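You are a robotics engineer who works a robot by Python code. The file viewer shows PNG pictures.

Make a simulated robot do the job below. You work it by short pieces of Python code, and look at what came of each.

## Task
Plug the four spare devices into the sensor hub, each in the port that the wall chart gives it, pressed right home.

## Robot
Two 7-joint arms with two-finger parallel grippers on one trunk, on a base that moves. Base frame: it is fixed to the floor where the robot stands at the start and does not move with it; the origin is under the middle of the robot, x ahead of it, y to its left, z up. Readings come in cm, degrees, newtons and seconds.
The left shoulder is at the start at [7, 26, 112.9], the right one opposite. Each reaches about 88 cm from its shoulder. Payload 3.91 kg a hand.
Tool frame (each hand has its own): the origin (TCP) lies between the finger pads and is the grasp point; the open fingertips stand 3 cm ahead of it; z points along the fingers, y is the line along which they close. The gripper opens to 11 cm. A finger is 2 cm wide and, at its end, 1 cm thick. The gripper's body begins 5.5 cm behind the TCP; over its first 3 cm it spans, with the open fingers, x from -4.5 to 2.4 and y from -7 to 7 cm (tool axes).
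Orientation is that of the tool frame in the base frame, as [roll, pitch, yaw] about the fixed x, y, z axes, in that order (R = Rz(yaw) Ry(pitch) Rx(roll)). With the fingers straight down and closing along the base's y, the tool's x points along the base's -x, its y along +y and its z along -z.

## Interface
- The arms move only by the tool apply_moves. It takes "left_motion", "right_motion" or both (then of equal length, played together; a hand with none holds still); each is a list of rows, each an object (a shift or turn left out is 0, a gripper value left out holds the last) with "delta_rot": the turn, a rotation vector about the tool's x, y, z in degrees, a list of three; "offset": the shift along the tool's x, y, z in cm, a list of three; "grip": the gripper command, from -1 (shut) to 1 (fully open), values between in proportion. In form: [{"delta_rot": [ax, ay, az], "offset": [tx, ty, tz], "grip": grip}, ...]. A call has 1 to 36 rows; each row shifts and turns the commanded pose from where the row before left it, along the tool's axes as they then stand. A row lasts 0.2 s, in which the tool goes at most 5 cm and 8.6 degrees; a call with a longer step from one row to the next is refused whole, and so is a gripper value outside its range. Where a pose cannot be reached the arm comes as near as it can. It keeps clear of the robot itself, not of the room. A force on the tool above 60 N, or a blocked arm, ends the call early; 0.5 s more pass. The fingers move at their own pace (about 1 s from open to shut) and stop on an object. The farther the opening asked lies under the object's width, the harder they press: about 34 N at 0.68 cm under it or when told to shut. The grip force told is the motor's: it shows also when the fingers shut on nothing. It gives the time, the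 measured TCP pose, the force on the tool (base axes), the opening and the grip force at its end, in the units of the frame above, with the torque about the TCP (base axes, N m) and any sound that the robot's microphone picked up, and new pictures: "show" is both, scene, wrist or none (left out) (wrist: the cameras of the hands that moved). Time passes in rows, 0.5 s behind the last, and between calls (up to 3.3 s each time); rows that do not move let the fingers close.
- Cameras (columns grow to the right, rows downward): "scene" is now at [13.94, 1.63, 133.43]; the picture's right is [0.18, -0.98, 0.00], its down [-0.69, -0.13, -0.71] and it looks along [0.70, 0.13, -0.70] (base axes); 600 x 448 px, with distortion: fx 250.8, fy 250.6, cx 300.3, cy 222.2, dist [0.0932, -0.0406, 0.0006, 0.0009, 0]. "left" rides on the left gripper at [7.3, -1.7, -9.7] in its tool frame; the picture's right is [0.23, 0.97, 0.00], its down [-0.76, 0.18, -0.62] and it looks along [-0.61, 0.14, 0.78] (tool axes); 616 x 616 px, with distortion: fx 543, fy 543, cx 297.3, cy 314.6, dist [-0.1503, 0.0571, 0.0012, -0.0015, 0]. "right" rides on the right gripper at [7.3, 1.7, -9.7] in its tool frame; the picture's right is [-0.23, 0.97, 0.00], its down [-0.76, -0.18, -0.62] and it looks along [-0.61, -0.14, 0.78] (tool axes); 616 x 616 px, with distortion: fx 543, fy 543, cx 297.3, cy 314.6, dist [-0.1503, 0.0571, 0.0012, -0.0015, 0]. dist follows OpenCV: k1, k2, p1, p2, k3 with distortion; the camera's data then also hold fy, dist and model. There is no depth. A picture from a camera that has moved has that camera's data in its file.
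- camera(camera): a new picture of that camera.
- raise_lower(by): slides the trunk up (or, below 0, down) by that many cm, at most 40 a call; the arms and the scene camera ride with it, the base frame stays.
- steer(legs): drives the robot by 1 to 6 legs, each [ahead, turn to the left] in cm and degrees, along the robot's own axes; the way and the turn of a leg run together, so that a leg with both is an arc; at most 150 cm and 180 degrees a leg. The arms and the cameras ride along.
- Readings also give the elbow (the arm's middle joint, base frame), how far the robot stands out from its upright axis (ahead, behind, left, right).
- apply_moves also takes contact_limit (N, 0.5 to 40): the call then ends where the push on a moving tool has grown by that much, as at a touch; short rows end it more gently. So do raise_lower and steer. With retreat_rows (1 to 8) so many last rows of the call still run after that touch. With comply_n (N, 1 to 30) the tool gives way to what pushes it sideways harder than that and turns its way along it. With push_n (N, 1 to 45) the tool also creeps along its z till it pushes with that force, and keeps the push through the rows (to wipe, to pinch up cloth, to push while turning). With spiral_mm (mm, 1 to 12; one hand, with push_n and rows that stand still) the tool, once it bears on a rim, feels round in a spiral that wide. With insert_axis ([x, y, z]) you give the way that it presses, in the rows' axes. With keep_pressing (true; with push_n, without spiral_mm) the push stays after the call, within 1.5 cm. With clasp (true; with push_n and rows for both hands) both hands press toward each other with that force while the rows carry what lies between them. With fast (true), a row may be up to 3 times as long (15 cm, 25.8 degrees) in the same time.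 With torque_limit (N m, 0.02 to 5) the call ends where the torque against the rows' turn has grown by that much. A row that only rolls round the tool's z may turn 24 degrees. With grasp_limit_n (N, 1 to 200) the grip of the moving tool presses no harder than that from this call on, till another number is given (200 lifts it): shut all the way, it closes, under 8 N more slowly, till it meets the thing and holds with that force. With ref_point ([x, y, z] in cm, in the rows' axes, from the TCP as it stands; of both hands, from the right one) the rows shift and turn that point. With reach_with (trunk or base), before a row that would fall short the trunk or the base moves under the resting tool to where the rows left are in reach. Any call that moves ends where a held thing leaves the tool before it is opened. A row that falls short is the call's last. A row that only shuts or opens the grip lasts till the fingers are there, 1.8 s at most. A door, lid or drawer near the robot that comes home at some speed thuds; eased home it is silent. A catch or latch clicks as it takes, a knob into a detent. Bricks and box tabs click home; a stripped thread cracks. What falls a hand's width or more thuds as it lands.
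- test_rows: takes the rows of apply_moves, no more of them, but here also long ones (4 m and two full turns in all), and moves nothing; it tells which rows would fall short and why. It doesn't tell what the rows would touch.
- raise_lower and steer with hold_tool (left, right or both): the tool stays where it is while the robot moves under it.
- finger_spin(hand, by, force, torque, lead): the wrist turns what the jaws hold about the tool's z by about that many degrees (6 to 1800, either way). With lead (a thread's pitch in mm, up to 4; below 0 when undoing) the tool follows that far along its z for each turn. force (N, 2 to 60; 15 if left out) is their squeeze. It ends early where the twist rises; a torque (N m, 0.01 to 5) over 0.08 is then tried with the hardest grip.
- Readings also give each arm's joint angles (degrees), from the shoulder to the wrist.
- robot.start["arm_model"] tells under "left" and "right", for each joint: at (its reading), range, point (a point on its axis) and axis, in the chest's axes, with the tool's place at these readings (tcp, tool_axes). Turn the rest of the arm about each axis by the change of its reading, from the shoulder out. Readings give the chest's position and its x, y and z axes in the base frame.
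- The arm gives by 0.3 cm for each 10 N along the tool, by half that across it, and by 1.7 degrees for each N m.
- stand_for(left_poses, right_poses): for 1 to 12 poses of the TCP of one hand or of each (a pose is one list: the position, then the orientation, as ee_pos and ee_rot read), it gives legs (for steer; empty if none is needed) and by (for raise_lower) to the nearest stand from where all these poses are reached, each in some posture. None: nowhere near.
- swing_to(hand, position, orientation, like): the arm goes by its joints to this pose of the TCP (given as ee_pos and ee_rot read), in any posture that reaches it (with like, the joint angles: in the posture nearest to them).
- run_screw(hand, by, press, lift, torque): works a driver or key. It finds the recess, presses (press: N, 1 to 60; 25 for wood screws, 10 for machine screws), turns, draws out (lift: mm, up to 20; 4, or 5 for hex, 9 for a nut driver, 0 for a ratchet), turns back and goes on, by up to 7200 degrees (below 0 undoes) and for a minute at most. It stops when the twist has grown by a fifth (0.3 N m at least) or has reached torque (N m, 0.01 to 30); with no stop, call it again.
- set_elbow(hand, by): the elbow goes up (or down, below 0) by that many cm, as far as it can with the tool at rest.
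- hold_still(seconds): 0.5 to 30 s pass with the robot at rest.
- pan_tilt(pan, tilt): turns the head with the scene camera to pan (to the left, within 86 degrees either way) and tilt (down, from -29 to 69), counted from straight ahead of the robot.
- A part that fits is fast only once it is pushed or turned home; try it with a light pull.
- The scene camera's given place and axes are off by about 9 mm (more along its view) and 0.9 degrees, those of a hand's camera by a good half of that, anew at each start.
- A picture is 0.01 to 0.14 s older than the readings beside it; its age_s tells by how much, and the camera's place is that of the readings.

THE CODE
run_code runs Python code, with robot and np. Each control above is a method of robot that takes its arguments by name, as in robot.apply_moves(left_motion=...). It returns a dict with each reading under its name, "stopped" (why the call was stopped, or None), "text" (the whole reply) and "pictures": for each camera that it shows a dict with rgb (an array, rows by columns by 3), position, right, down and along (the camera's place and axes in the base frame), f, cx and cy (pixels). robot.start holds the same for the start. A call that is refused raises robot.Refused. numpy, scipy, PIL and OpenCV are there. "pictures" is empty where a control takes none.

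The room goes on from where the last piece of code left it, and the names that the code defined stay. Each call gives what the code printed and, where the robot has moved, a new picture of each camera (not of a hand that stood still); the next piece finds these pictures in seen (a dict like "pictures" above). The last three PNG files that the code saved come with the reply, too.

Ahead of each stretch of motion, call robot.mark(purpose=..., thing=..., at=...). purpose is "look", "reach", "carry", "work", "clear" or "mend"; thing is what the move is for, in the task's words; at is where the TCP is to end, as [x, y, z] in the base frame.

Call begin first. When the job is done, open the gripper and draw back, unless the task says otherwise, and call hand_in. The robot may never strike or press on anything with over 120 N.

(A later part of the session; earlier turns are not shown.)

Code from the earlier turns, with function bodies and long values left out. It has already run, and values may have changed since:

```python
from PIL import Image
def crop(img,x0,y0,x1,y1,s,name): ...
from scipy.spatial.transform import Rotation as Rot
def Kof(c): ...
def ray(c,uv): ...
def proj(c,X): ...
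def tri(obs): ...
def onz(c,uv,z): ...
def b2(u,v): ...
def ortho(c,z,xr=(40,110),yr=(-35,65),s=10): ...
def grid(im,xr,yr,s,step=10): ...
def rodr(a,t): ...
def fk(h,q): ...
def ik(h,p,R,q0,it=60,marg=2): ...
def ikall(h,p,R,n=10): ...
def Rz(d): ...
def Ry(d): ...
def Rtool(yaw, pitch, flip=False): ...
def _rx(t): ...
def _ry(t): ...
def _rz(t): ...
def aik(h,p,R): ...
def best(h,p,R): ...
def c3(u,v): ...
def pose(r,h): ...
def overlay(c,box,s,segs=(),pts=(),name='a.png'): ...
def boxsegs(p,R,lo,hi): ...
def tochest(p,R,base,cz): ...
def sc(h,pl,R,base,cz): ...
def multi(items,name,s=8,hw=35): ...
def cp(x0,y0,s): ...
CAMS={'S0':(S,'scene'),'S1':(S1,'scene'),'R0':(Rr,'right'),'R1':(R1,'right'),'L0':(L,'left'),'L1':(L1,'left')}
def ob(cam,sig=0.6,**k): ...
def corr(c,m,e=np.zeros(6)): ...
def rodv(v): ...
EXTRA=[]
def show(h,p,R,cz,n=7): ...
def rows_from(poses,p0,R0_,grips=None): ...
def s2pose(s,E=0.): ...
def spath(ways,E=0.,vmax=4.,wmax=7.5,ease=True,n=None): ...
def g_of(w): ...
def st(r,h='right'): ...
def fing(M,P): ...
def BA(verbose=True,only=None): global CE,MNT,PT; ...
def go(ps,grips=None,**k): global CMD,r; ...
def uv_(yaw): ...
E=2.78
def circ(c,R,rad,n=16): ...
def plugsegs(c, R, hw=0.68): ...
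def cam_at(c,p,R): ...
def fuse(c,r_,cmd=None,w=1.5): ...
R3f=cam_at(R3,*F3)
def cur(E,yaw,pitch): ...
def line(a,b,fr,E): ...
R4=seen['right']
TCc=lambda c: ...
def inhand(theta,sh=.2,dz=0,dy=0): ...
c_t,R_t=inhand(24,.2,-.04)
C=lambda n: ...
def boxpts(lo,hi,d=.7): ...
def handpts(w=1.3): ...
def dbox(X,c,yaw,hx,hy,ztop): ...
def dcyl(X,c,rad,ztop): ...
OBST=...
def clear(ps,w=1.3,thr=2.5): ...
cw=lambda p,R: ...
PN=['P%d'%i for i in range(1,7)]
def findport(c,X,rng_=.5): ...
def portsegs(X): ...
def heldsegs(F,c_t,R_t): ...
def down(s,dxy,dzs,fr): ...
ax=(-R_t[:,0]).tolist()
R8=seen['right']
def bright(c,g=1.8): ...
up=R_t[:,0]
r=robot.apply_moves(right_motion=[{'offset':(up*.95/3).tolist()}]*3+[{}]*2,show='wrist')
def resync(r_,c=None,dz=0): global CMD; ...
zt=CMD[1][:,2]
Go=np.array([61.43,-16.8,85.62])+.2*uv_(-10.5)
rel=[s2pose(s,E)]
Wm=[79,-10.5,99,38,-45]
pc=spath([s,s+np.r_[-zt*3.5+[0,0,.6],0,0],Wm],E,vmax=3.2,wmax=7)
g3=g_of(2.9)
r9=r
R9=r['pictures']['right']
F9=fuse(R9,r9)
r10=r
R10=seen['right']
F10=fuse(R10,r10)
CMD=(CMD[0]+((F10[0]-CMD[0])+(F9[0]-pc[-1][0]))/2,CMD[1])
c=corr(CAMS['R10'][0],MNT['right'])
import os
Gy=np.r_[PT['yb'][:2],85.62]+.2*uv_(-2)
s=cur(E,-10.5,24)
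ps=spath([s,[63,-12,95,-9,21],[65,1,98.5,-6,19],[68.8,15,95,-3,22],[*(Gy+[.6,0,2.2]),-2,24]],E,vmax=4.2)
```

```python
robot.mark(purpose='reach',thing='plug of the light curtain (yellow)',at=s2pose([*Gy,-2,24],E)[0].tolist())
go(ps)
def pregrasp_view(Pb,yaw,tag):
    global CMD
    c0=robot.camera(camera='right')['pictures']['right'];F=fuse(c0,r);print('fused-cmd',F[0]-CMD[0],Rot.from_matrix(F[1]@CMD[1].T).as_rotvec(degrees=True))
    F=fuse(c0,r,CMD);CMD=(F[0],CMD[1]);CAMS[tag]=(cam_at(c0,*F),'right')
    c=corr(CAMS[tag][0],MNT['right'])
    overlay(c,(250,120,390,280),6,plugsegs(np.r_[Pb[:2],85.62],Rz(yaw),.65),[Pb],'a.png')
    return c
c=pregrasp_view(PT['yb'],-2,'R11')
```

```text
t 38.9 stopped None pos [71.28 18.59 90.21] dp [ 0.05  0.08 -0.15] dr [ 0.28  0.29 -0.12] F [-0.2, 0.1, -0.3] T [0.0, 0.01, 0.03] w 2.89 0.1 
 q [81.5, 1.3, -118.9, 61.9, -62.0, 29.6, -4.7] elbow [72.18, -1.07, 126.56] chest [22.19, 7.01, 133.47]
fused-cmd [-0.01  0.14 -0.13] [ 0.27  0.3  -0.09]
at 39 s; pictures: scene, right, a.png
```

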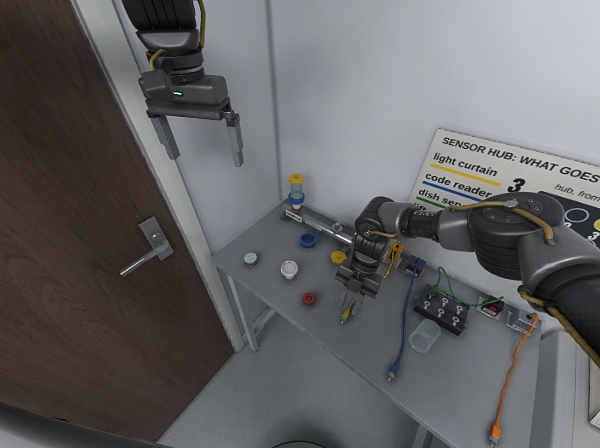

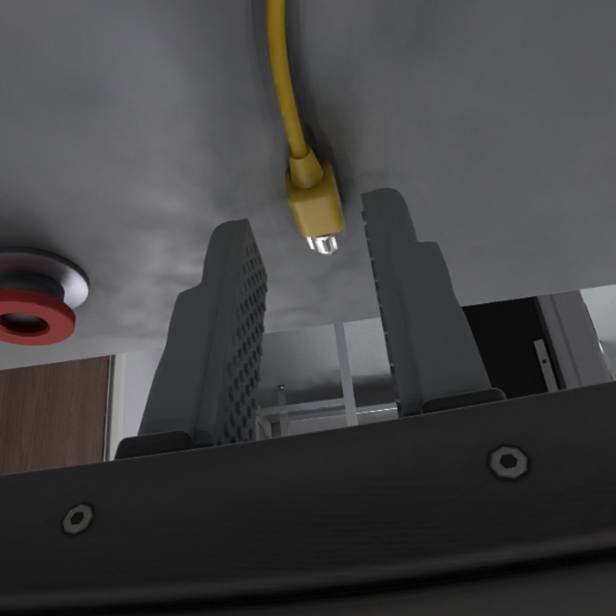

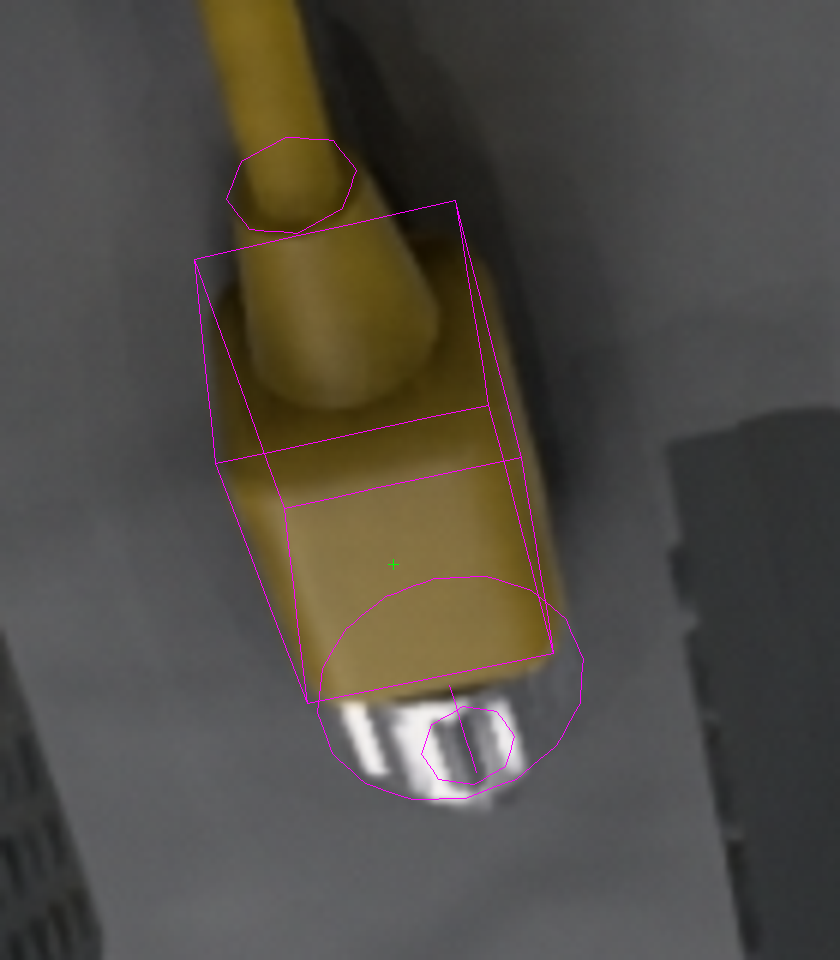

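```python
Gy2=Gy+[-.05,-.05,0]
ps=line(cur(E,-2,24),[*Gy2,-2,24],[.2,.42,.64,.8,.9,.96,1],E)
go(ps,contact_limit=4)
if r['stopped'] is None:
    r=robot.apply_moves(right_motion=[{'grip':-1}],show='wrist');st(r)
    Ry_=r['pictures']['right']
    overlay(TCc(Ry_),(250,170,370,320),6,plugsegs(c_t,R_t,.65),[],'a.png');a=np.array(Image.open('a.png'))
    overlay(TCc(R4),(250,170,370,320),6,plugsegs(c_t,R_t,.65),[],'a.png');Image.fromarray(np.hstack([a,np.array(Image.open('a.png'))])).save('a.png')
```

```text
t 40.6 stopped None pos [70.68 18.38 88.22] dp [ 0.1  -0.08  0.06] dr [ 0.18 -0.01 -0.18] F [1.2, -0.6, 0.2] T [0.01, -0.01, 0.04] w 2.89 0.0 
 q [79.4, 0.8, -119.5, 60.7, -60.8, 28.4, -5.1] elbow [71.71, -0.69, 124.82] chest [22.18, 7.02, 133.46]
t 41.4 stopped None pos [70.69 18.39 88.21] dp [ 0.11 -0.07  0.05] dr [ 0.18 -0.01 -0.18] F [0.7, -0.5, -0.6] T [0.0, 0.01, 0.01] w 1.26 34.9 
 q [79.4, 0.8, -119.6, 60.6, -60.8, 28.5, -5.1] elbow [71.53, -0.85, 124.92] chest [22.17, 7.0, 133.46]
at 41 s; pictures: scene, right, a.png
```

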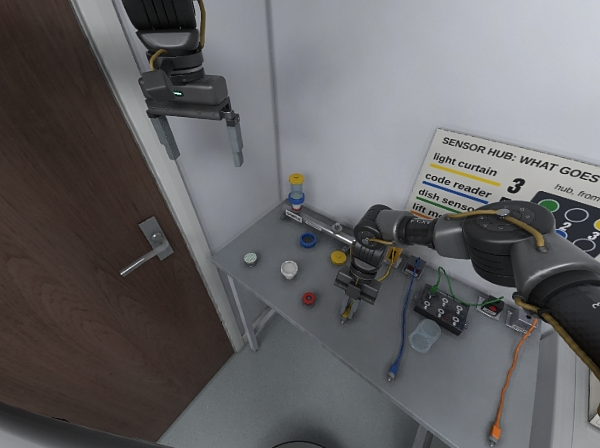

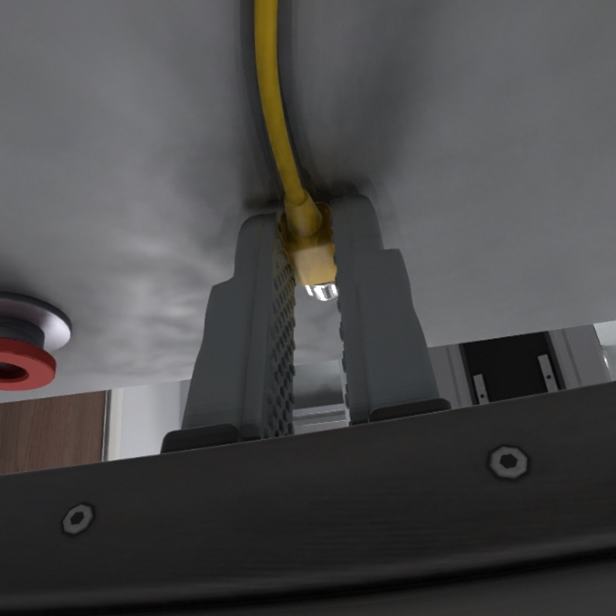

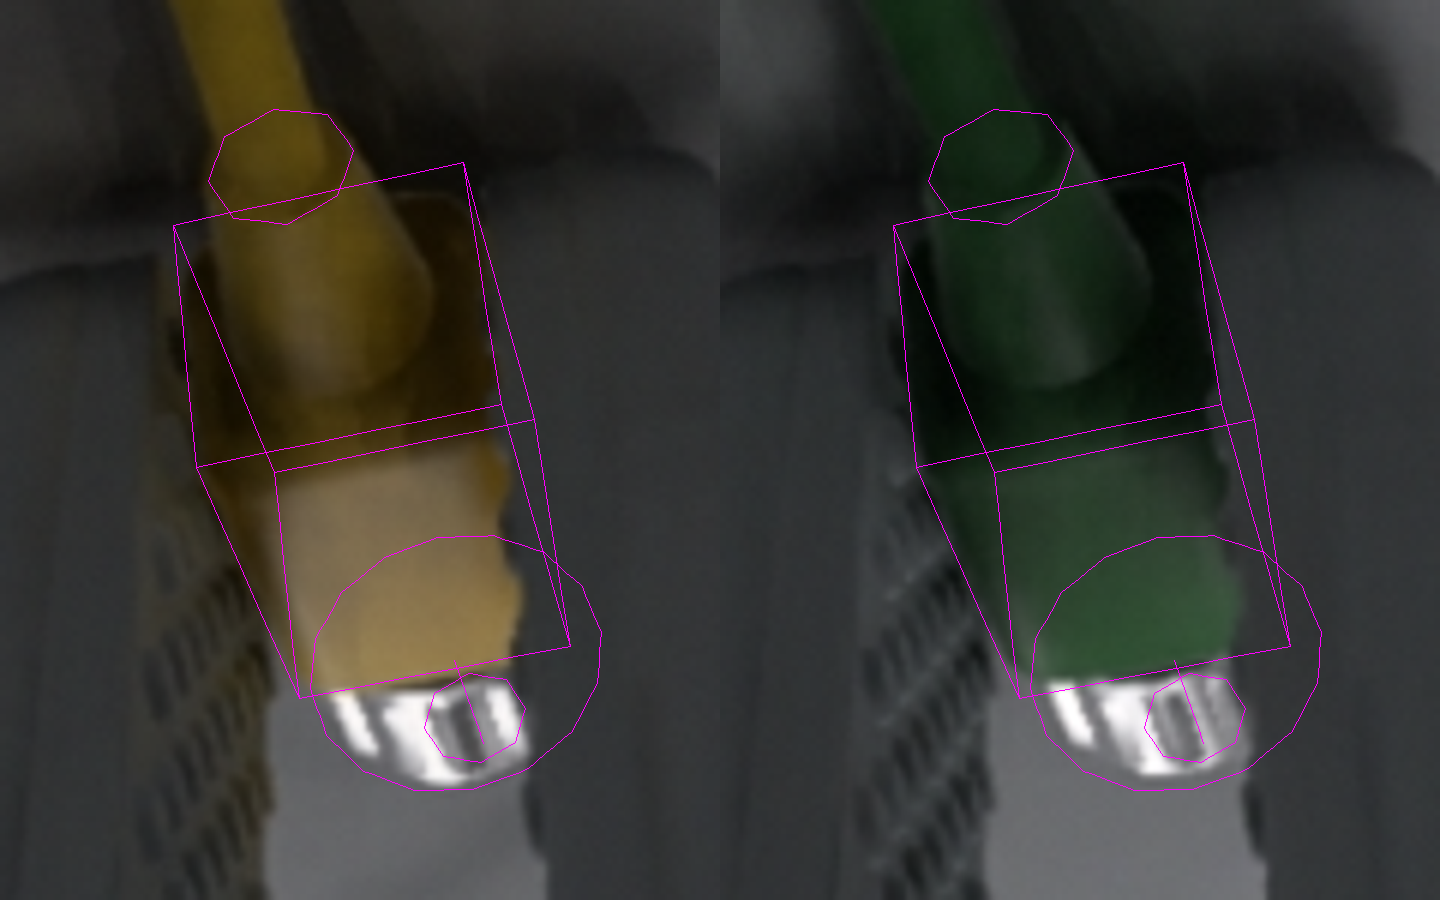

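```python
P3=PT['P3'].copy()
WA=[cur(E,-2,24),[71,17.3,91.5,0,19],[76,9,102,14,-12],[81.5,-3.5,106,36,-48],[86.6,-7.6,101.5,48,-63],[P3[0]+.2,P3[1],96,50,-66],[P3[0],P3[1],92.7,50,-66]]
pa=spath(WA,E,vmax=3.3,wmax=6.5)
anc=np.array([95.07,12.72,92.5])
print(len(pa),clear(pa,thr=3.5),clear([s2pose([P3[0],P3[1],90.1,50,-66],E)],thr=3.5),np.round([np.linalg.norm(p+E*R[:,2]-anc) for p,R in pa]))
print(robot.test_rows(right_motion=rows_from(pa+[s2pose([P3[0],P3[1],89,50,-66],E)],*CMD))['text'])
```

```text
22 {('fing', 'table'): (1.4, 0), ('fing', 'garc'): (3.2, 20)} {('fing', 'hub'): (1.3, 0), ('fing', 'garc'): (3.3, 0)} [26. 25. 24. 23. 22. 22. 22. 22. 22. 22. 22. 23. 24. 24. 25. 25. 25. 24. 23. 22. 22. 22.]
every row is in reach
at 41 s; pictures: scene
```

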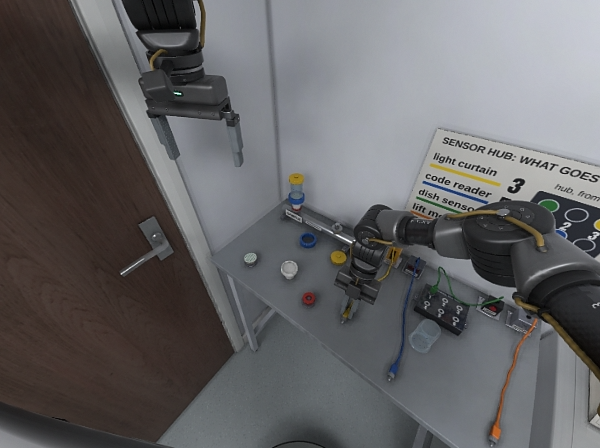

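```python
robot.mark(purpose='carry',thing='plug of the light curtain (yellow) to port 3',at=pa[-1][0].tolist())
Wt=[83,-5.5,105.5,40,-54]
pa=spath(WA[:3]+[Wt],E,vmax=3.3,wmax=6.5)
go(pa)
```

```text
t 45.3 stopped None pos [ 81.3   -7.22 107.16] dp [ 0.02 -0.27  0.03] dr [-0.23 -0.19 -0.5 ] F [0.5, 0.4, -0.1] T [-0.02, 0.04, 0.0] w 1.26 33.9 
 q [83.6, 73.5, -111.0, 129.5, -11.2, -37.2, -86.8] elbow [61.77, -43.98, 130.79] chest [22.18, 6.96, 133.52]
at 45 s; pictures: scene, right
```

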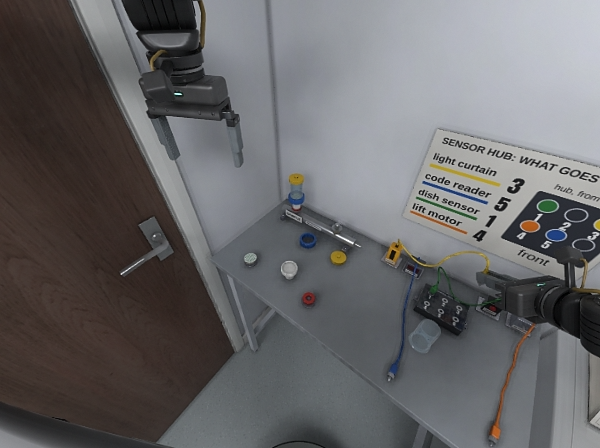

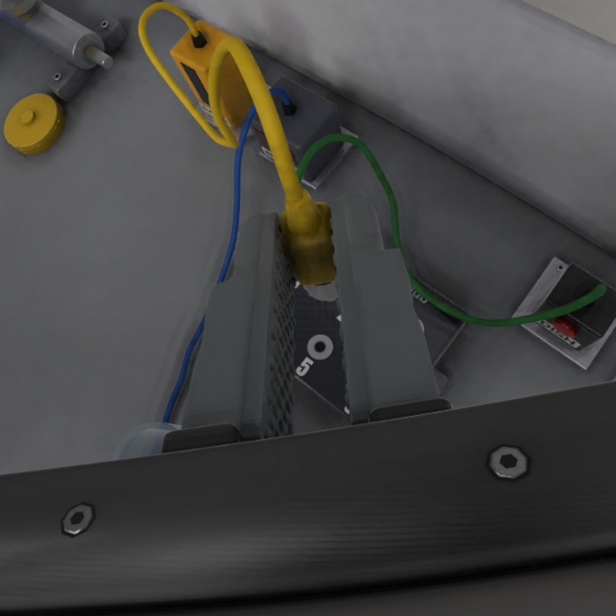

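```python
Fq=fuse(seen['right'],r);print(Fq[0]-CMD[0],Rot.from_matrix(Fq[1]@CMD[1].T).as_rotvec(degrees=True))
pb=spath([Wt,[88.6,-7.4,102,48,-64],[88,-7.5,96.5,50,-66],[P3[0],P3[1],92.7,50,-66]],E,vmax=2.6,wmax=6)
print(clear(pb))
go(pb)
def hover_view(Pk,tag,ct,Rt):
    global CMD
    c0=robot.camera(camera='right')['pictures']['right'];F=fuse(c0,r);print('fused-cmd',F[0]-CMD[0],Rot.from_matrix(F[1]@CMD[1].T).as_rotvec(degrees=True))
    c=corr(cam_at(c0,*F),MNT['right']);c['rgb']=bright(c0,1.5)
    overlay(c,(270,190,380,370),6,heldsegs(F,ct,Rt)+portsegs(Pk),[],'a.png')
    print('tip',F[0]+F[1]@(ct-2.9*Rt[:,0]),'port',Pk,'pred px',proj(c,Pk))
    return F,c
Fh,ch=hover_view(P3,'',c_t,R_t)
```

```text
[ 0.02 -0.13  0.08] [-0.24 -0.14 -0.4 ]
{}
t 47.6 stopped None pos [83.99 -9.49 93.91] dp [-0.11 -0.18  0.08] dr [-0.03 -0.19 -0.07] F [-0.7, 0.2, -0.4] T [-0.06, 0.03, -0.01] w 1.26 33.9 
 q [58.2, 65.6, -115.7, 101.6, 30.0, -6.9, -111.2] elbow [62.24, -42.05, 122.85] chest [22.18, 6.98, 133.52]
fused-cmd [-0.13 -0.08  0.1 ] [-0.11 -0.14 -0.11]
tip [85.64 -7.42 89.7 ] port [85.73 -7.36 87.91] pred px [[339.08 315.3 ]]
at 48 s; pictures: scene, right, a.png
```

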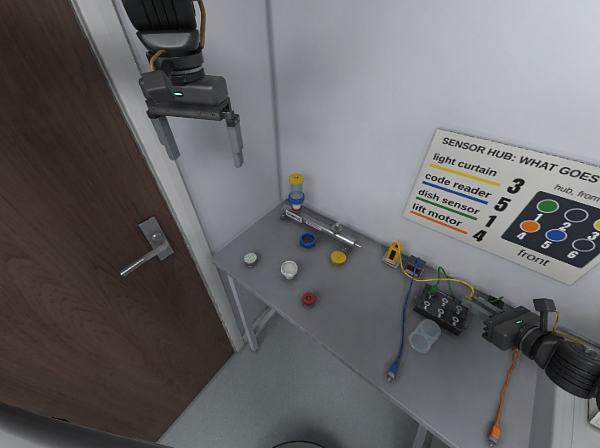

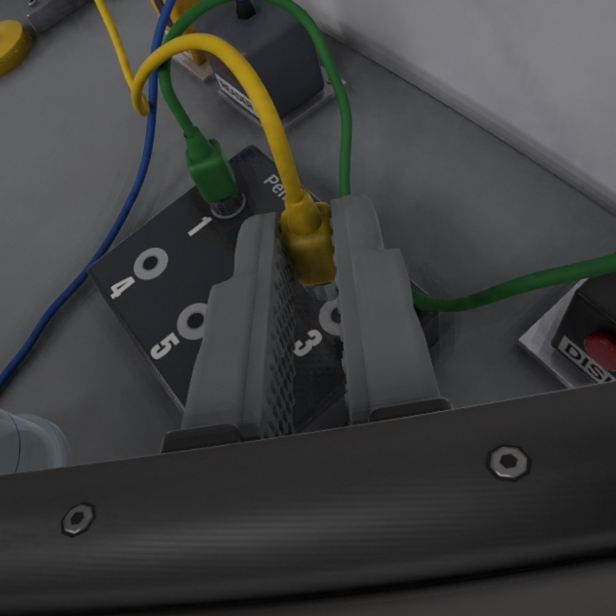

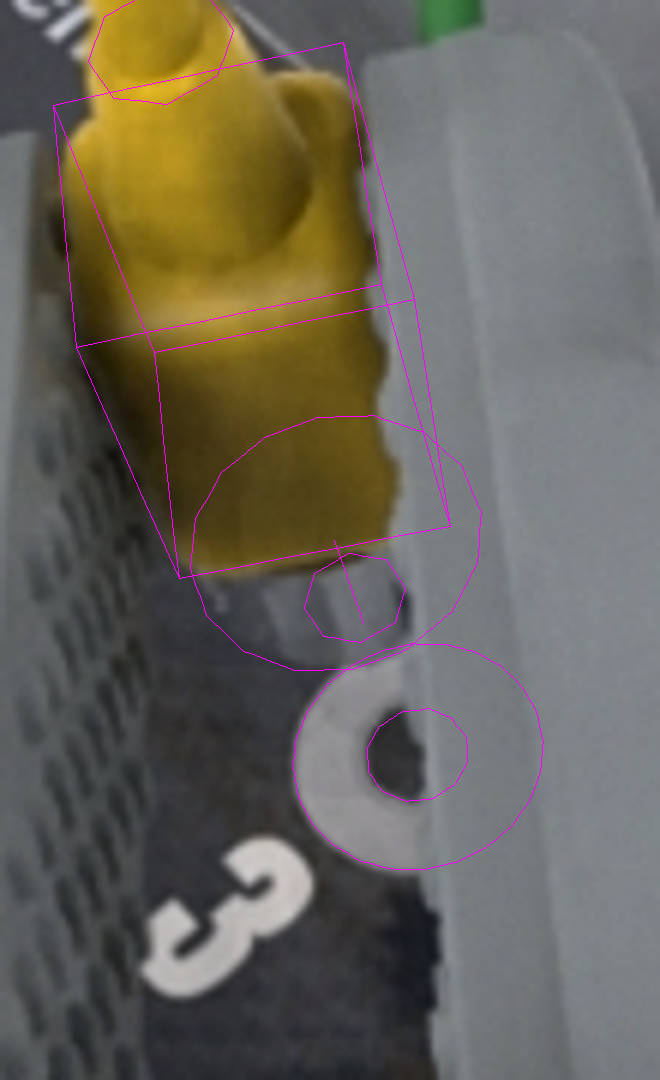

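```python
def heard(r): return r['text'][r['text'].find('head pan'):].split('\n',1)[1:]
def feed(yaw,pitch,dxy,ct,Rt,E_,F0):
    global r,CMD
    s=np.array(cur(E_,yaw,pitch));h=(F0[0]+F0[1]@(ct-2.9*Rt[:,0]))[2]-87.92
    dzs=[h*.25,h*.55,h-.4,h-.15,h+.05,h+.2,h+.35,h+.5]
    ps=[s2pose(s+np.array([dxy[0]*f,dxy[1]*f,-dz,0,0]),E_) for dz,f in zip(dzs,[.35,.7,1,1,1,1,1,1])]
    go(ps,contact_limit=6,show='wrist');print(heard(r))
    F=fuse(r['pictures']['right'],r);tip=F[0]+F[1]@(ct-2.9*Rt[:,0]);print('tip',tip)
    return tip
robot.mark(purpose='work',thing='plug of the light curtain (yellow) into port 3',at=s2pose([P3[0],P3[1],90.15,50,-66],E)[0].tolist())
tip=feed(50,-66,(.13,.11),c_t,R_t,E,Fh)
A=bright(r['pictures']['right'])[230:340,270:370]
if tip[2]<87.78:
    r=robot.apply_moves(right_motion=[{}]*8,push_n=25,insert_axis=ax,show='wrist');st(r);print(heard(r))
    F=fuse(r['pictures']['right'],r);print('tip',F[0]+F[1]@(c_t-2.9*R_t[:,0]))
    A=np.hstack([A,bright(r['pictures']['right'])[230:340,270:370]])
Image.fromarray(A).resize((A.shape[1]*6,A.shape[0]*6),Image.BICUBIC).save('a.png')
```

```text
t 49.2 stopped stopped in row 6 (right hand): the force on the tool changed by as much as was asked; the commanded pose now lies on the row's line, as far along as the tool got pos [84.06 -9.28 92.25] dp [-0.17 -0.08  0.7 ] dr [-0.08 -0.09 -0.07] F [-0.9, -0.9, 0.5] T [-0.01, 0.03, 0.01] w 1.26 34.1 
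 q [56.1, 63.7, -115.4, 98.5, 31.4, -5.9, -110.9] elbow [62.74, -40.99, 121.39] chest [22.17, 6.97, 133.52]
["stopped in row 6 (right hand): the force on the tool changed by as much as was asked; the commanded pose now lies on the row's line, as far along as the tool got"]
tip [85.78 -7.24 88.07]
at 49 s; pictures: scene, right, a.png
```

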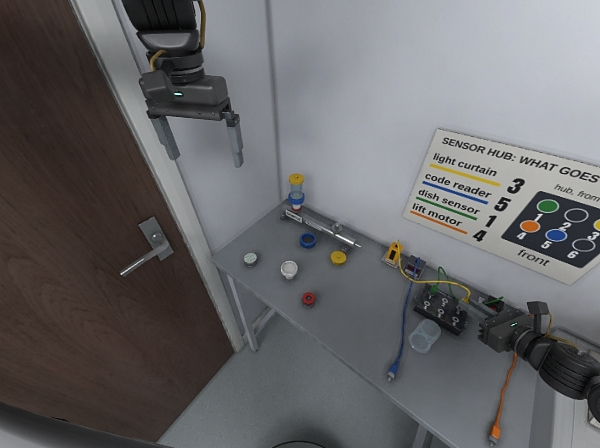

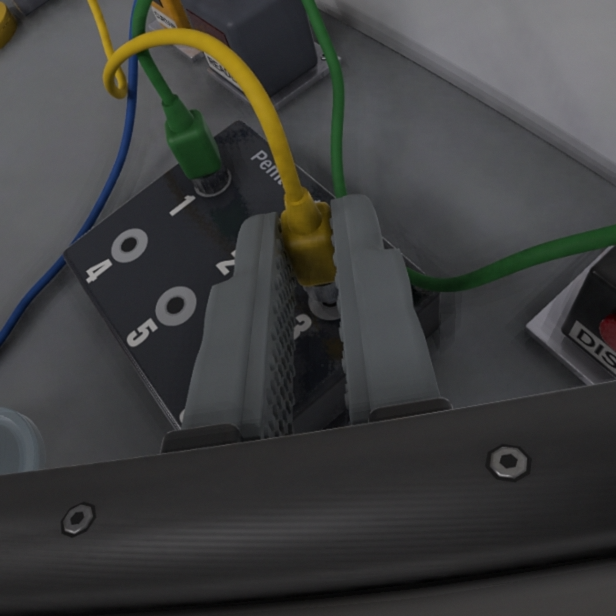

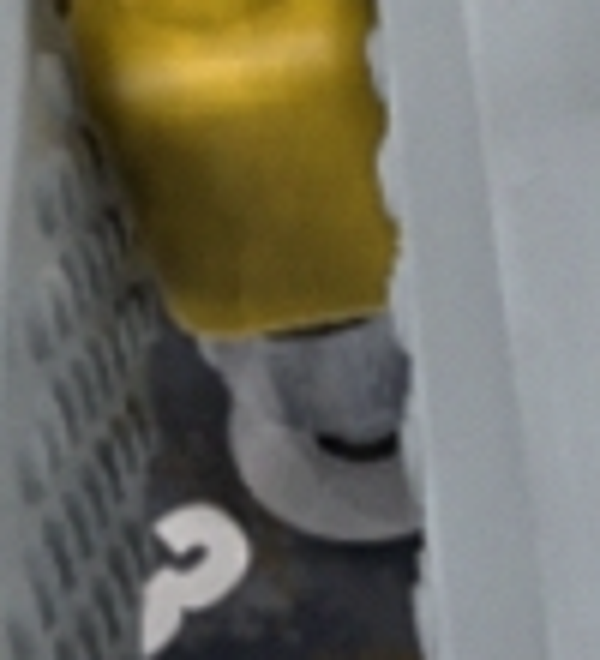

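```python
r=robot.apply_moves(right_motion=[{}]*8,push_n=25,insert_axis=ax,spiral_mm=3,show='wrist');st(r);print(heard(r))
F=fuse(r['pictures']['right'],r);print('tip',F[0]+F[1]@(c_t-2.9*R_t[:,0]))
A=np.hstack([bright(r['pictures']['right'])[230:340,270:370],bright(R8)[230:340,270:370]])
Image.fromarray(A).resize((A.shape[1]*6,A.shape[0]*6),Image.BICUBIC).save('a.png')
```

```text
t 52.8 stopped stopped in row 8 (right hand): it sank and bears again, or is held from two sides; the commanded pose is now the measured one pos [84.05 -9.61 91.17] dp [-0.18 -0.41 -0.38] dr [ 3.16 -2.45  0.57] F [-3.8, 0.1, 5.6] T [0.06, 0.09, 0.08] w 1.26 33.7 
 q [51.6, 61.9, -114.2, 94.0, 37.6, -1.4, -111.1] elbow [62.36, -40.27, 119.72] chest [22.04, 6.98, 133.44]
['heard: snap\nstopped in row 8 (right hand): it sank and bears again, or is held from two sides; the commanded pose is now the measured one']
tip [85.83 -7.26 87.16]
at 53 s; pictures: scene, right, a.png
```

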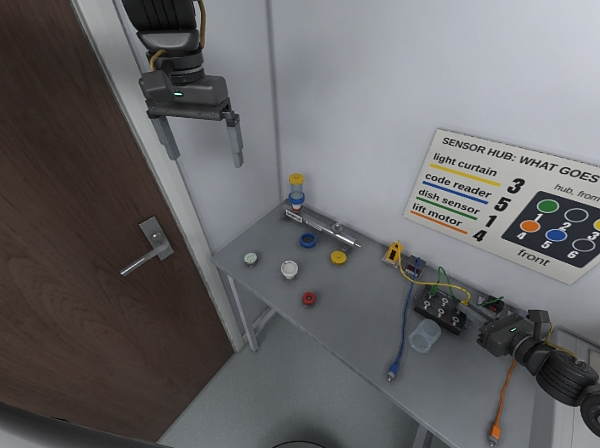

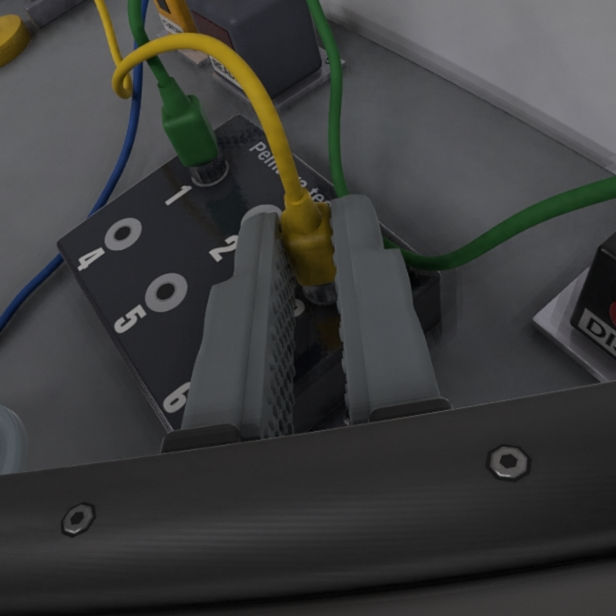

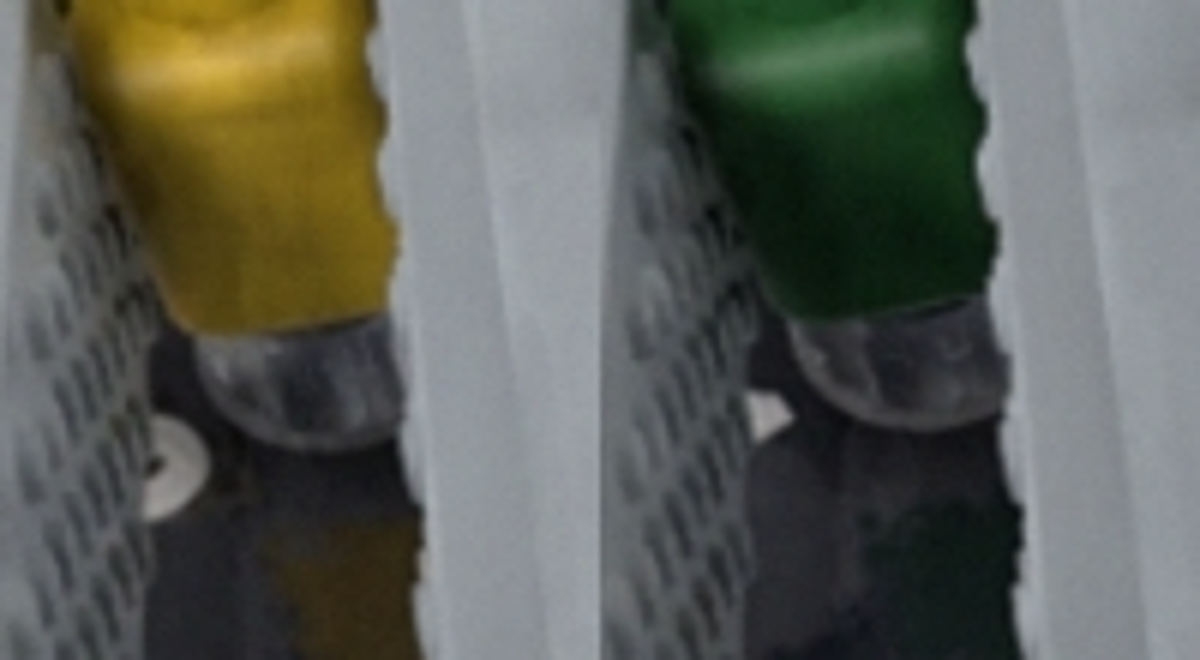

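```python
Rn=Rtool(50,-66,1);rv=Rot.from_matrix(F[1].T@Rn).as_rotvec(degrees=True);print(rv)
ref=(c_t-2.0*R_t[:,0]).tolist()
r=robot.apply_moves(right_motion=[{'delta_rot':(rv*.92/3).tolist()}]*3+[{}]*3,ref_point=ref,push_n=18,insert_axis=ax,show='wrist');st(r);print(heard(r))
F=fuse(r['pictures']['right'],r);print('tip',F[0]+F[1]@(c_t-2.9*R_t[:,0]))
A=bright(r['pictures']['right'])[230:340,270:370]
d=(r['right_force'][2]+3.5)/18.5
r=robot.apply_moves(right_motion=[{'offset':(up*d/4).tolist()}]*4+[{}]*2,show='wrist');st(r);print(heard(r))
F=fuse(r['pictures']['right'],r);print('tip',F[0]+F[1]@(c_t-2.9*R_t[:,0]))
A=np.hstack([A,bright(r['pictures']['right'])[230:340,270:370]])
Image.fromarray(A).resize((A.shape[1]*6,A.shape[0]*6),Image.BICUBIC).save('a.png')
```

```text
[-0.59 -3.96  0.05]
t 54.3 stopped None pos [84.16 -9.37 91.22] dp [-0.07 -0.17 -0.33] dr [ 0.95 -1.05 -0.26] F [-6.6, -3.6, 19.0] T [0.37, -0.14, 0.08] w 1.26 34.0 
 q [53.2, 62.2, -114.2, 95.5, 34.0, -4.2, -110.9] elbow [62.58, -40.48, 120.43] chest [21.82, 6.93, 133.53]
[]
tip [85.89 -7.26 87.09]
t 55.5 stopped None pos [84.27 -9.33 91.25] dp [ 0.04 -0.13 -0.3 ] dr [-0.18  0.1   0.01] F [-2.4, 1.3, -5.9] T [-0.04, 0.19, 0.1] w 1.26 34.0 
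 q [54.5, 63.0, -114.2, 97.0, 31.4, -5.2, -110.9] elbow [62.52, -40.65, 121.08] chest [22.19, 6.89, 133.55]
[]
tip [85.8  -7.28 87.06]
at 56 s; pictures: scene, right, a.png
```

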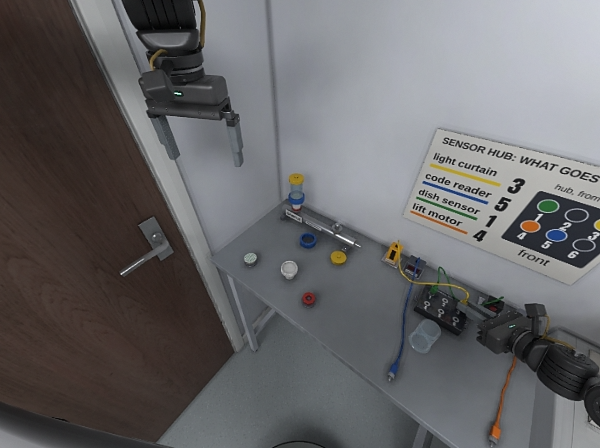

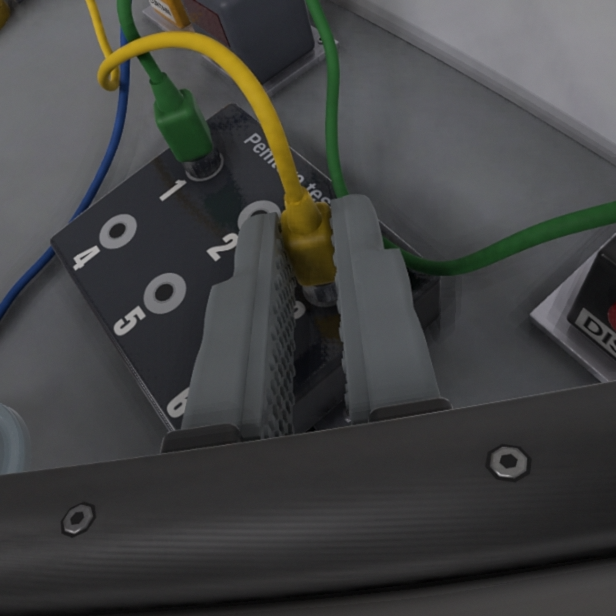

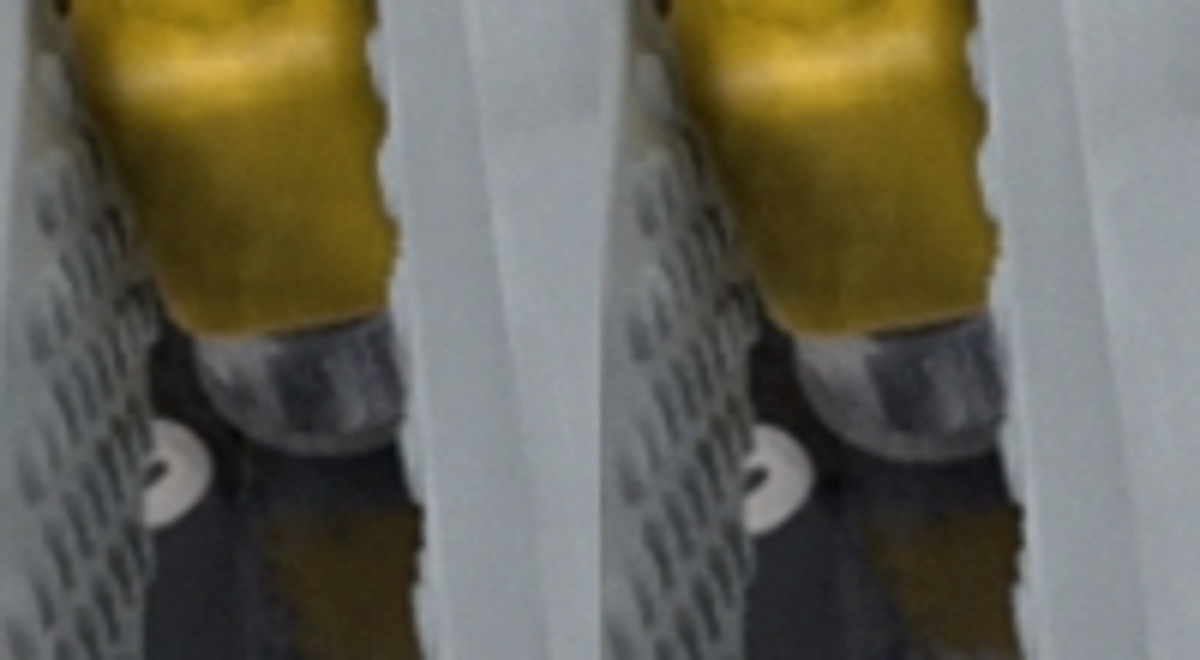

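```python
def release(F,yaw,pitch,E_,Wm,thing,back=3.2,wopen=2.9):
    global CMD,r
    fz=-r['right_force'][2]/18.5
    CMD=(F[0]+np.array([.03,-.02,fz]),F[1])
    s=np.array(cur(E_,yaw,pitch));s[2]-=fz;zt=CMD[1][:,2]
    rel=[s2pose(s,E_)]
    pc=spath([s,s+np.r_[-zt*back+[0,0,.6],0,0]]+Wm,E_,vmax=3.2,wmax=7)
    print(clear(pc,wopen))
    robot.mark(purpose='clear',thing=thing,at=pc[-1][0].tolist())
    g3=g_of(wopen)
    go(rel*3+pc,[None,g3,g3]+[g3]*len(pc),show='wrist');print(heard(r))
    c0=r['pictures']['right'];Fz=fuse(c0,r);print('fused-cmd',Fz[0]-CMD[0],Rot.from_matrix(Fz[1]@CMD[1].T).as_rotvec(degrees=True))
    Ff=fuse(c0,r,CMD,.7);CMD=Ff
    return c0,Fz
SEAT3=F
OBST['p3']=lambda X:dcyl(X,PT['P3'],.9,92)
Wm=[78,-13,98.5,34,-45]
R12,F12=release(F,50,-66,E,[Wm],'plug of the light curtain (yellow)')
Image.fromarray(R12['rgb']).save('b.png')
Go=np.array([61.47,-16.85,85.62])+.2*uv_(-10.4)
if r['stopped'] is None:
    ps=spath([cur(E,34,-45),[67.5,-16.8,96,-2,6],[*(Go+[.6,-.1,2.2]),-10.4,24]],E,vmax=3.6,wmax=7.5)
    robot.mark(purpose='reach',thing='plug of the lift motor (orange)',at=s2pose([*Go,-10.4,24],E)[0].tolist())
    go(ps)
    c=pregrasp_view(np.array([61.47,-16.85,86.27]),-10.4,'R13')
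```

```text
{('fing', 'hub'): (2.0, 0), ('fing', 'p3'): (0.5, 0)}
t 58.4 stopped None pos [ 76.41 -14.17 100.41] dp [ 0.04 -0.07 -0.06] dr [ 0.28 -0.29 -0.43] F [-0.1, 0.7, -0.1] T [0.02, 0.02, 0.0] w 2.88 0.1 
 q [70.0, 80.6, -109.1, 131.1, -7.7, -39.4, -90.9] elbow [57.34, -47.41, 129.33] chest [22.19, 6.89, 133.56]
[]
fused-cmd [ 0.04  0.03 -0.02] [ 0.24 -0.28 -0.41]
t 61.3 stopped None pos [ 63.48 -17.31  90.43] dp [ 0.1  -0.12  0.07] dr [ 0.25 -0.15 -0.02] F [0.6, -0.1, 0.7] T [-0.01, -0.02, 0.02] w 2.88 0.1 
 q [79.3, 59.4, -118.1, 113.1, -61.0, 4.7, -10.3] elbow [67.83, -37.4, 128.08] chest [22.08, 6.81, 133.51]
fused-cmd [ 0.03 -0.06  0.06] [ 0.28 -0.09  0.04]
at 61 s; pictures: scene, right, b.png, a.png
```

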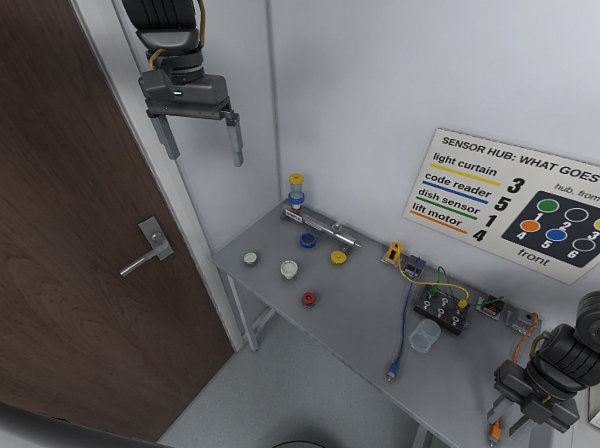

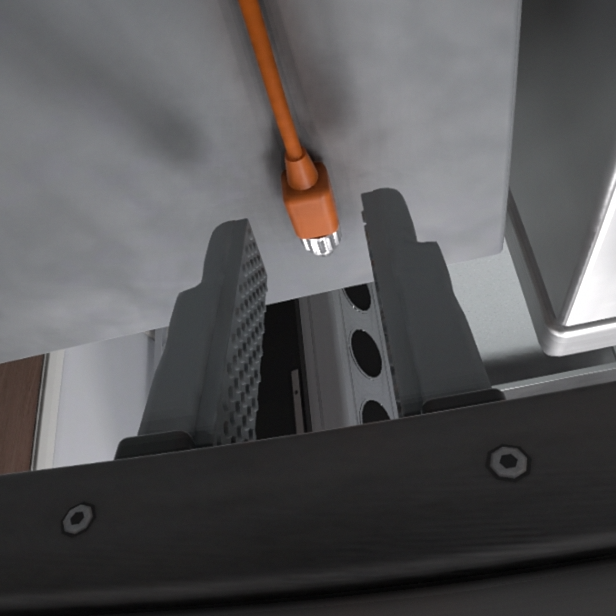

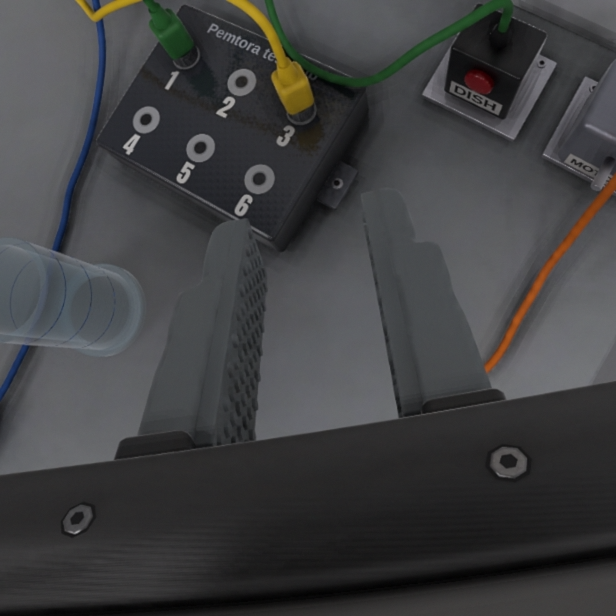

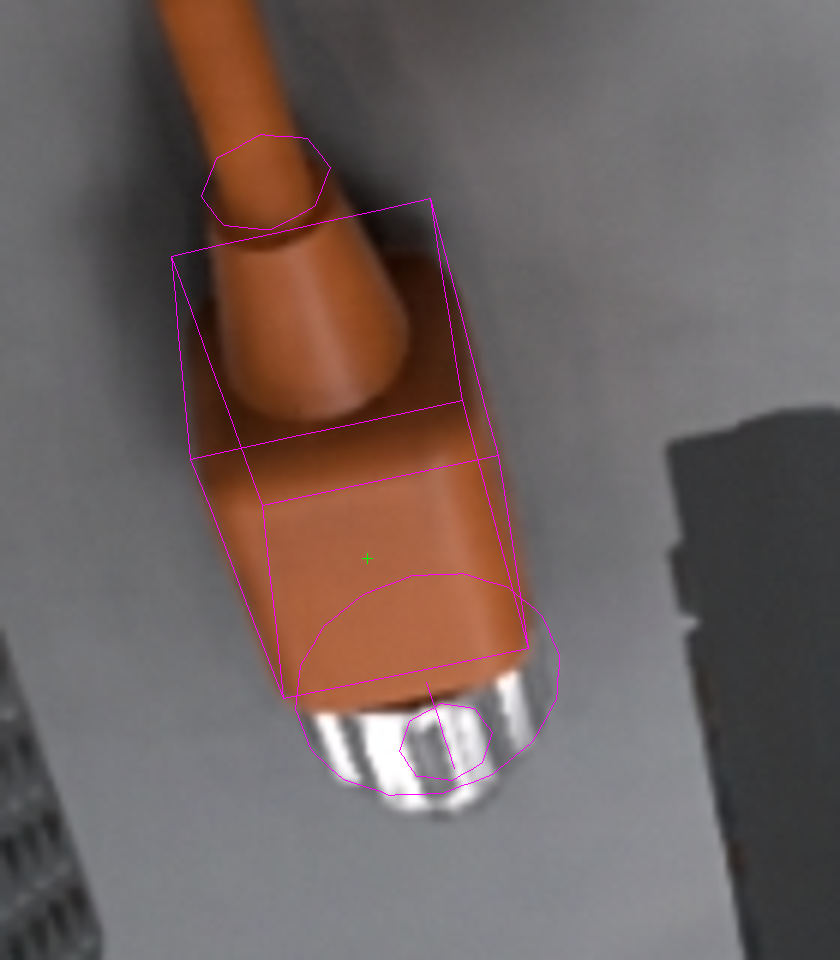

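```python
Go2=Go+[-.14,.02,0]
ps=line(cur(E,-10.4,24),[*Go2,-10.4,24],[.2,.42,.64,.8,.9,.96,1],E)
go(ps,contact_limit=4)
if r['stopped'] is None:
    r=robot.apply_moves(right_motion=[{'grip':-1}],show='wrist');st(r)
    Ro_=r['pictures']['right']
    overlay(TCc(Ro_),(250,170,370,320),6,plugsegs(c_t,R_t,.65),[],'a.png');a=np.array(Image.open('a.png'))
    overlay(TCc(R4),(250,170,370,320),6,plugsegs(c_t,R_t,.65),[],'a.png');Image.fromarray(np.hstack([a,np.array(Image.open('a.png'))])).save('a.png')
P4=PT['P4'].copy()
OBST['p3']=lambda X:dcyl(X,PT['P3'],.9,92.2)
OBST['yarc']=lambda X:np.min([dcyl(X,q,.4,z) for q,z in (((85.8,-7),94.5),((86,-5),95.5),((86.2,-3),95.5),((86.2,-1),94.5),((86.5,1.5),92))],0)
for yw in (55,58,61,64,67,70): print(yw,clear([s2pose([P4[0],P4[1],z,yw,-66],E) for z in (90.1,91.5,92.7)],thr=3))
```

```text
t 63.6 stopped stopped in row 7 (right hand): the force on the tool changed by as much as was asked; the commanded pose now lies on the row's line, as far along as the tool got pos [ 62.86 -17.08  88.12] dp [ 0.22 -0.01 -0.04] dr [ 0.23 -0.25  0.08] F [-0.5, -0.5, 0.4] T [-0.01, 0.0, 0.04] w 2.88 0.3 
 q [76.0, 58.1, -118.3, 111.3, -58.6, 2.8, -11.2] elbow [68.01, -37.3, 126.23] chest [22.08, 6.85, 133.5]
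55 {('fing', 'hub'): (1.3, 0), ('fing', 'p1'): (1.4, 0), ('fing', 'garc'): (1.2, 0), ('fing', 'yarc'): (1.6, 0), ('body', 'glass'): (0.6, 0), ('body', 'hub'): (1.6, 0), ('body', 'p3'): (2.7, 0), ('body', 'yarc'): (2.5, 0)}
58 {('fing', 'hub'): (1.3, 0), ('fing', 'p1'): (1.3, 0), ('fing', 'garc'): (1.2, 0), ('fing', 'yarc'): (1.6, 0), ('body', 'glass'): (1.1, 0), ('body', 'hub'): (1.6, 0), ('body', 'p3'): (2.3, 0), ('body', 'yarc'): (2.2, 0)}
61 {('fing', 'hub'): (1.3, 0), ('fing', 'p1'): (1.3, 0), ('fing', 'garc'): (1.2, 0), ('fing', 'yarc'): (1.7, 2), ('body', 'glass'): (1.5, 0), ('body', 'hub'): (1.6, 0), ('body', 'p3'): (1.9, 0), ('body', 'yarc'): (1.8, 0)}
64 {('fing', 'hub'): (1.3, 0), ('fing', 'p1'): (1.3, 0), ('fing', 'garc'): (1.2, 0), ('fing', 'p3'): (2.9, 0), ('fing', 'yarc'): (1.7, 2), ('body', 'glass'): (2.0, 0), ('body', 'hub'): (1.6, 0), ('body', 'p3'): (1.6, 0), ('body', 'yarc'): (1.4, 0)}
67 {('fing', 'hub'): (1.3, 0), ('fing', 'p1'): (1.3, 0), ('fing', 'garc'): (1.3, 2), ('fing', 'p3'): (2.6, 0), ('fing', 'yarc'): (1.7, 2), ('body', 'glass'): (2.5, 0), ('body', 'hub'): (1.6, 0), ('body', 'p3'): (1.3, 0), ('body', 'yarc'): (1.1, 0)}
70 {('fing', 'hub'): (1.3, 0), ('fing', 'p1'): (1.4, 1), ('fing', 'garc'): (1.3, 2), ('fing', 'p3'): (2.3, 0), ('fing', 'yarc'): (1.7, 2), ('body', 'glass'): (3.0, 0), ('body', 'hub'): (1.6, 0), ('body', 'p3'): (1.0, 0), ('body', 'yarc'): (0.9, 0)}
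at 64 s; pictures: scene, right
```

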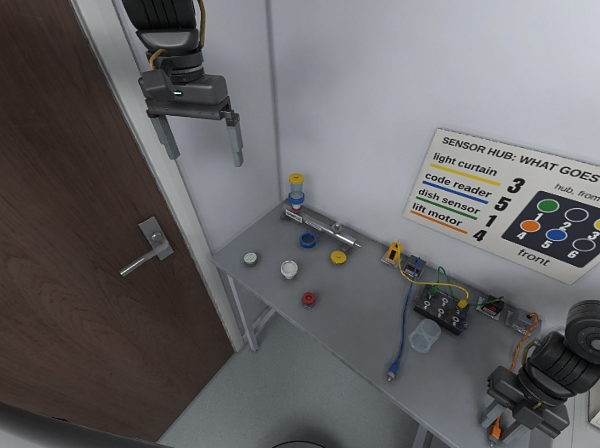

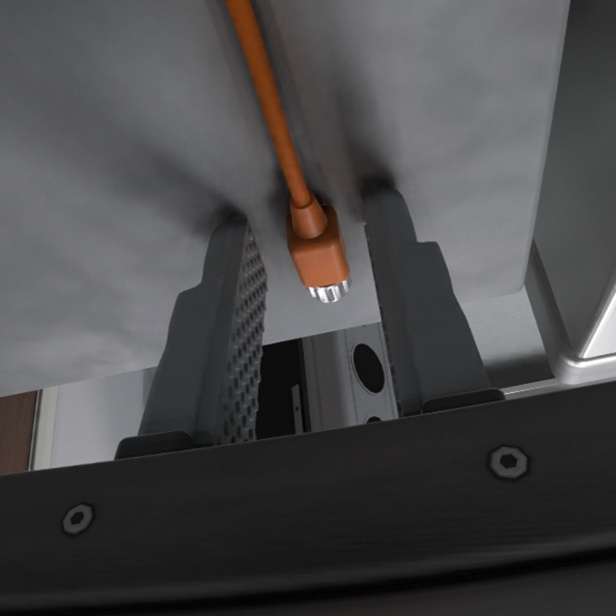

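```python
F=fuse(seen['right'],r);print(F[0]-CMD[0]);CMD=(F[0],F[1])
p_=CMD[0]+CMD[1]@np.array([0,.15,0])+np.array([-.06,0,.06])
go([(p_,CMD[1]),(p_,CMD[1])],[-1,-1],show='wrist')
if r['right_width']>1.5:
    r=robot.apply_moves(right_motion=[{'grip':-1}],show='wrist');st(r)
Ro_=r['pictures']['right']
overlay(TCc(Ro_),(250,170,370,320),6,plugsegs(c_t,R_t,.65),[],'a.png');a=np.array(Image.open('a.png'))
overlay(TCc(R4),(250,170,370,320),6,plugsegs(c_t,R_t,.65),[],'a.png');Image.fromarray(np.hstack([a,np.array(Image.open('a.png'))])).save('a.png')
```

```text
[0.2  0.07 0.02]
t 64.4 stopped None pos [ 62.6  -17.25  88.21] dp [-0.15 -0.1  -0.03] dr [-0.03 -0.03  0.01] F [0.2, -0.2, 0.4] T [0.01, -0.03, -0.04] w 1.32 33.8 
 q [76.1, 58.5, -118.3, 111.6, -58.6, 2.7, -11.3] elbow [67.72, -37.29, 126.85] chest [22.09, 6.85, 133.5]
at 64 s; pictures: scene, right, a.png
```

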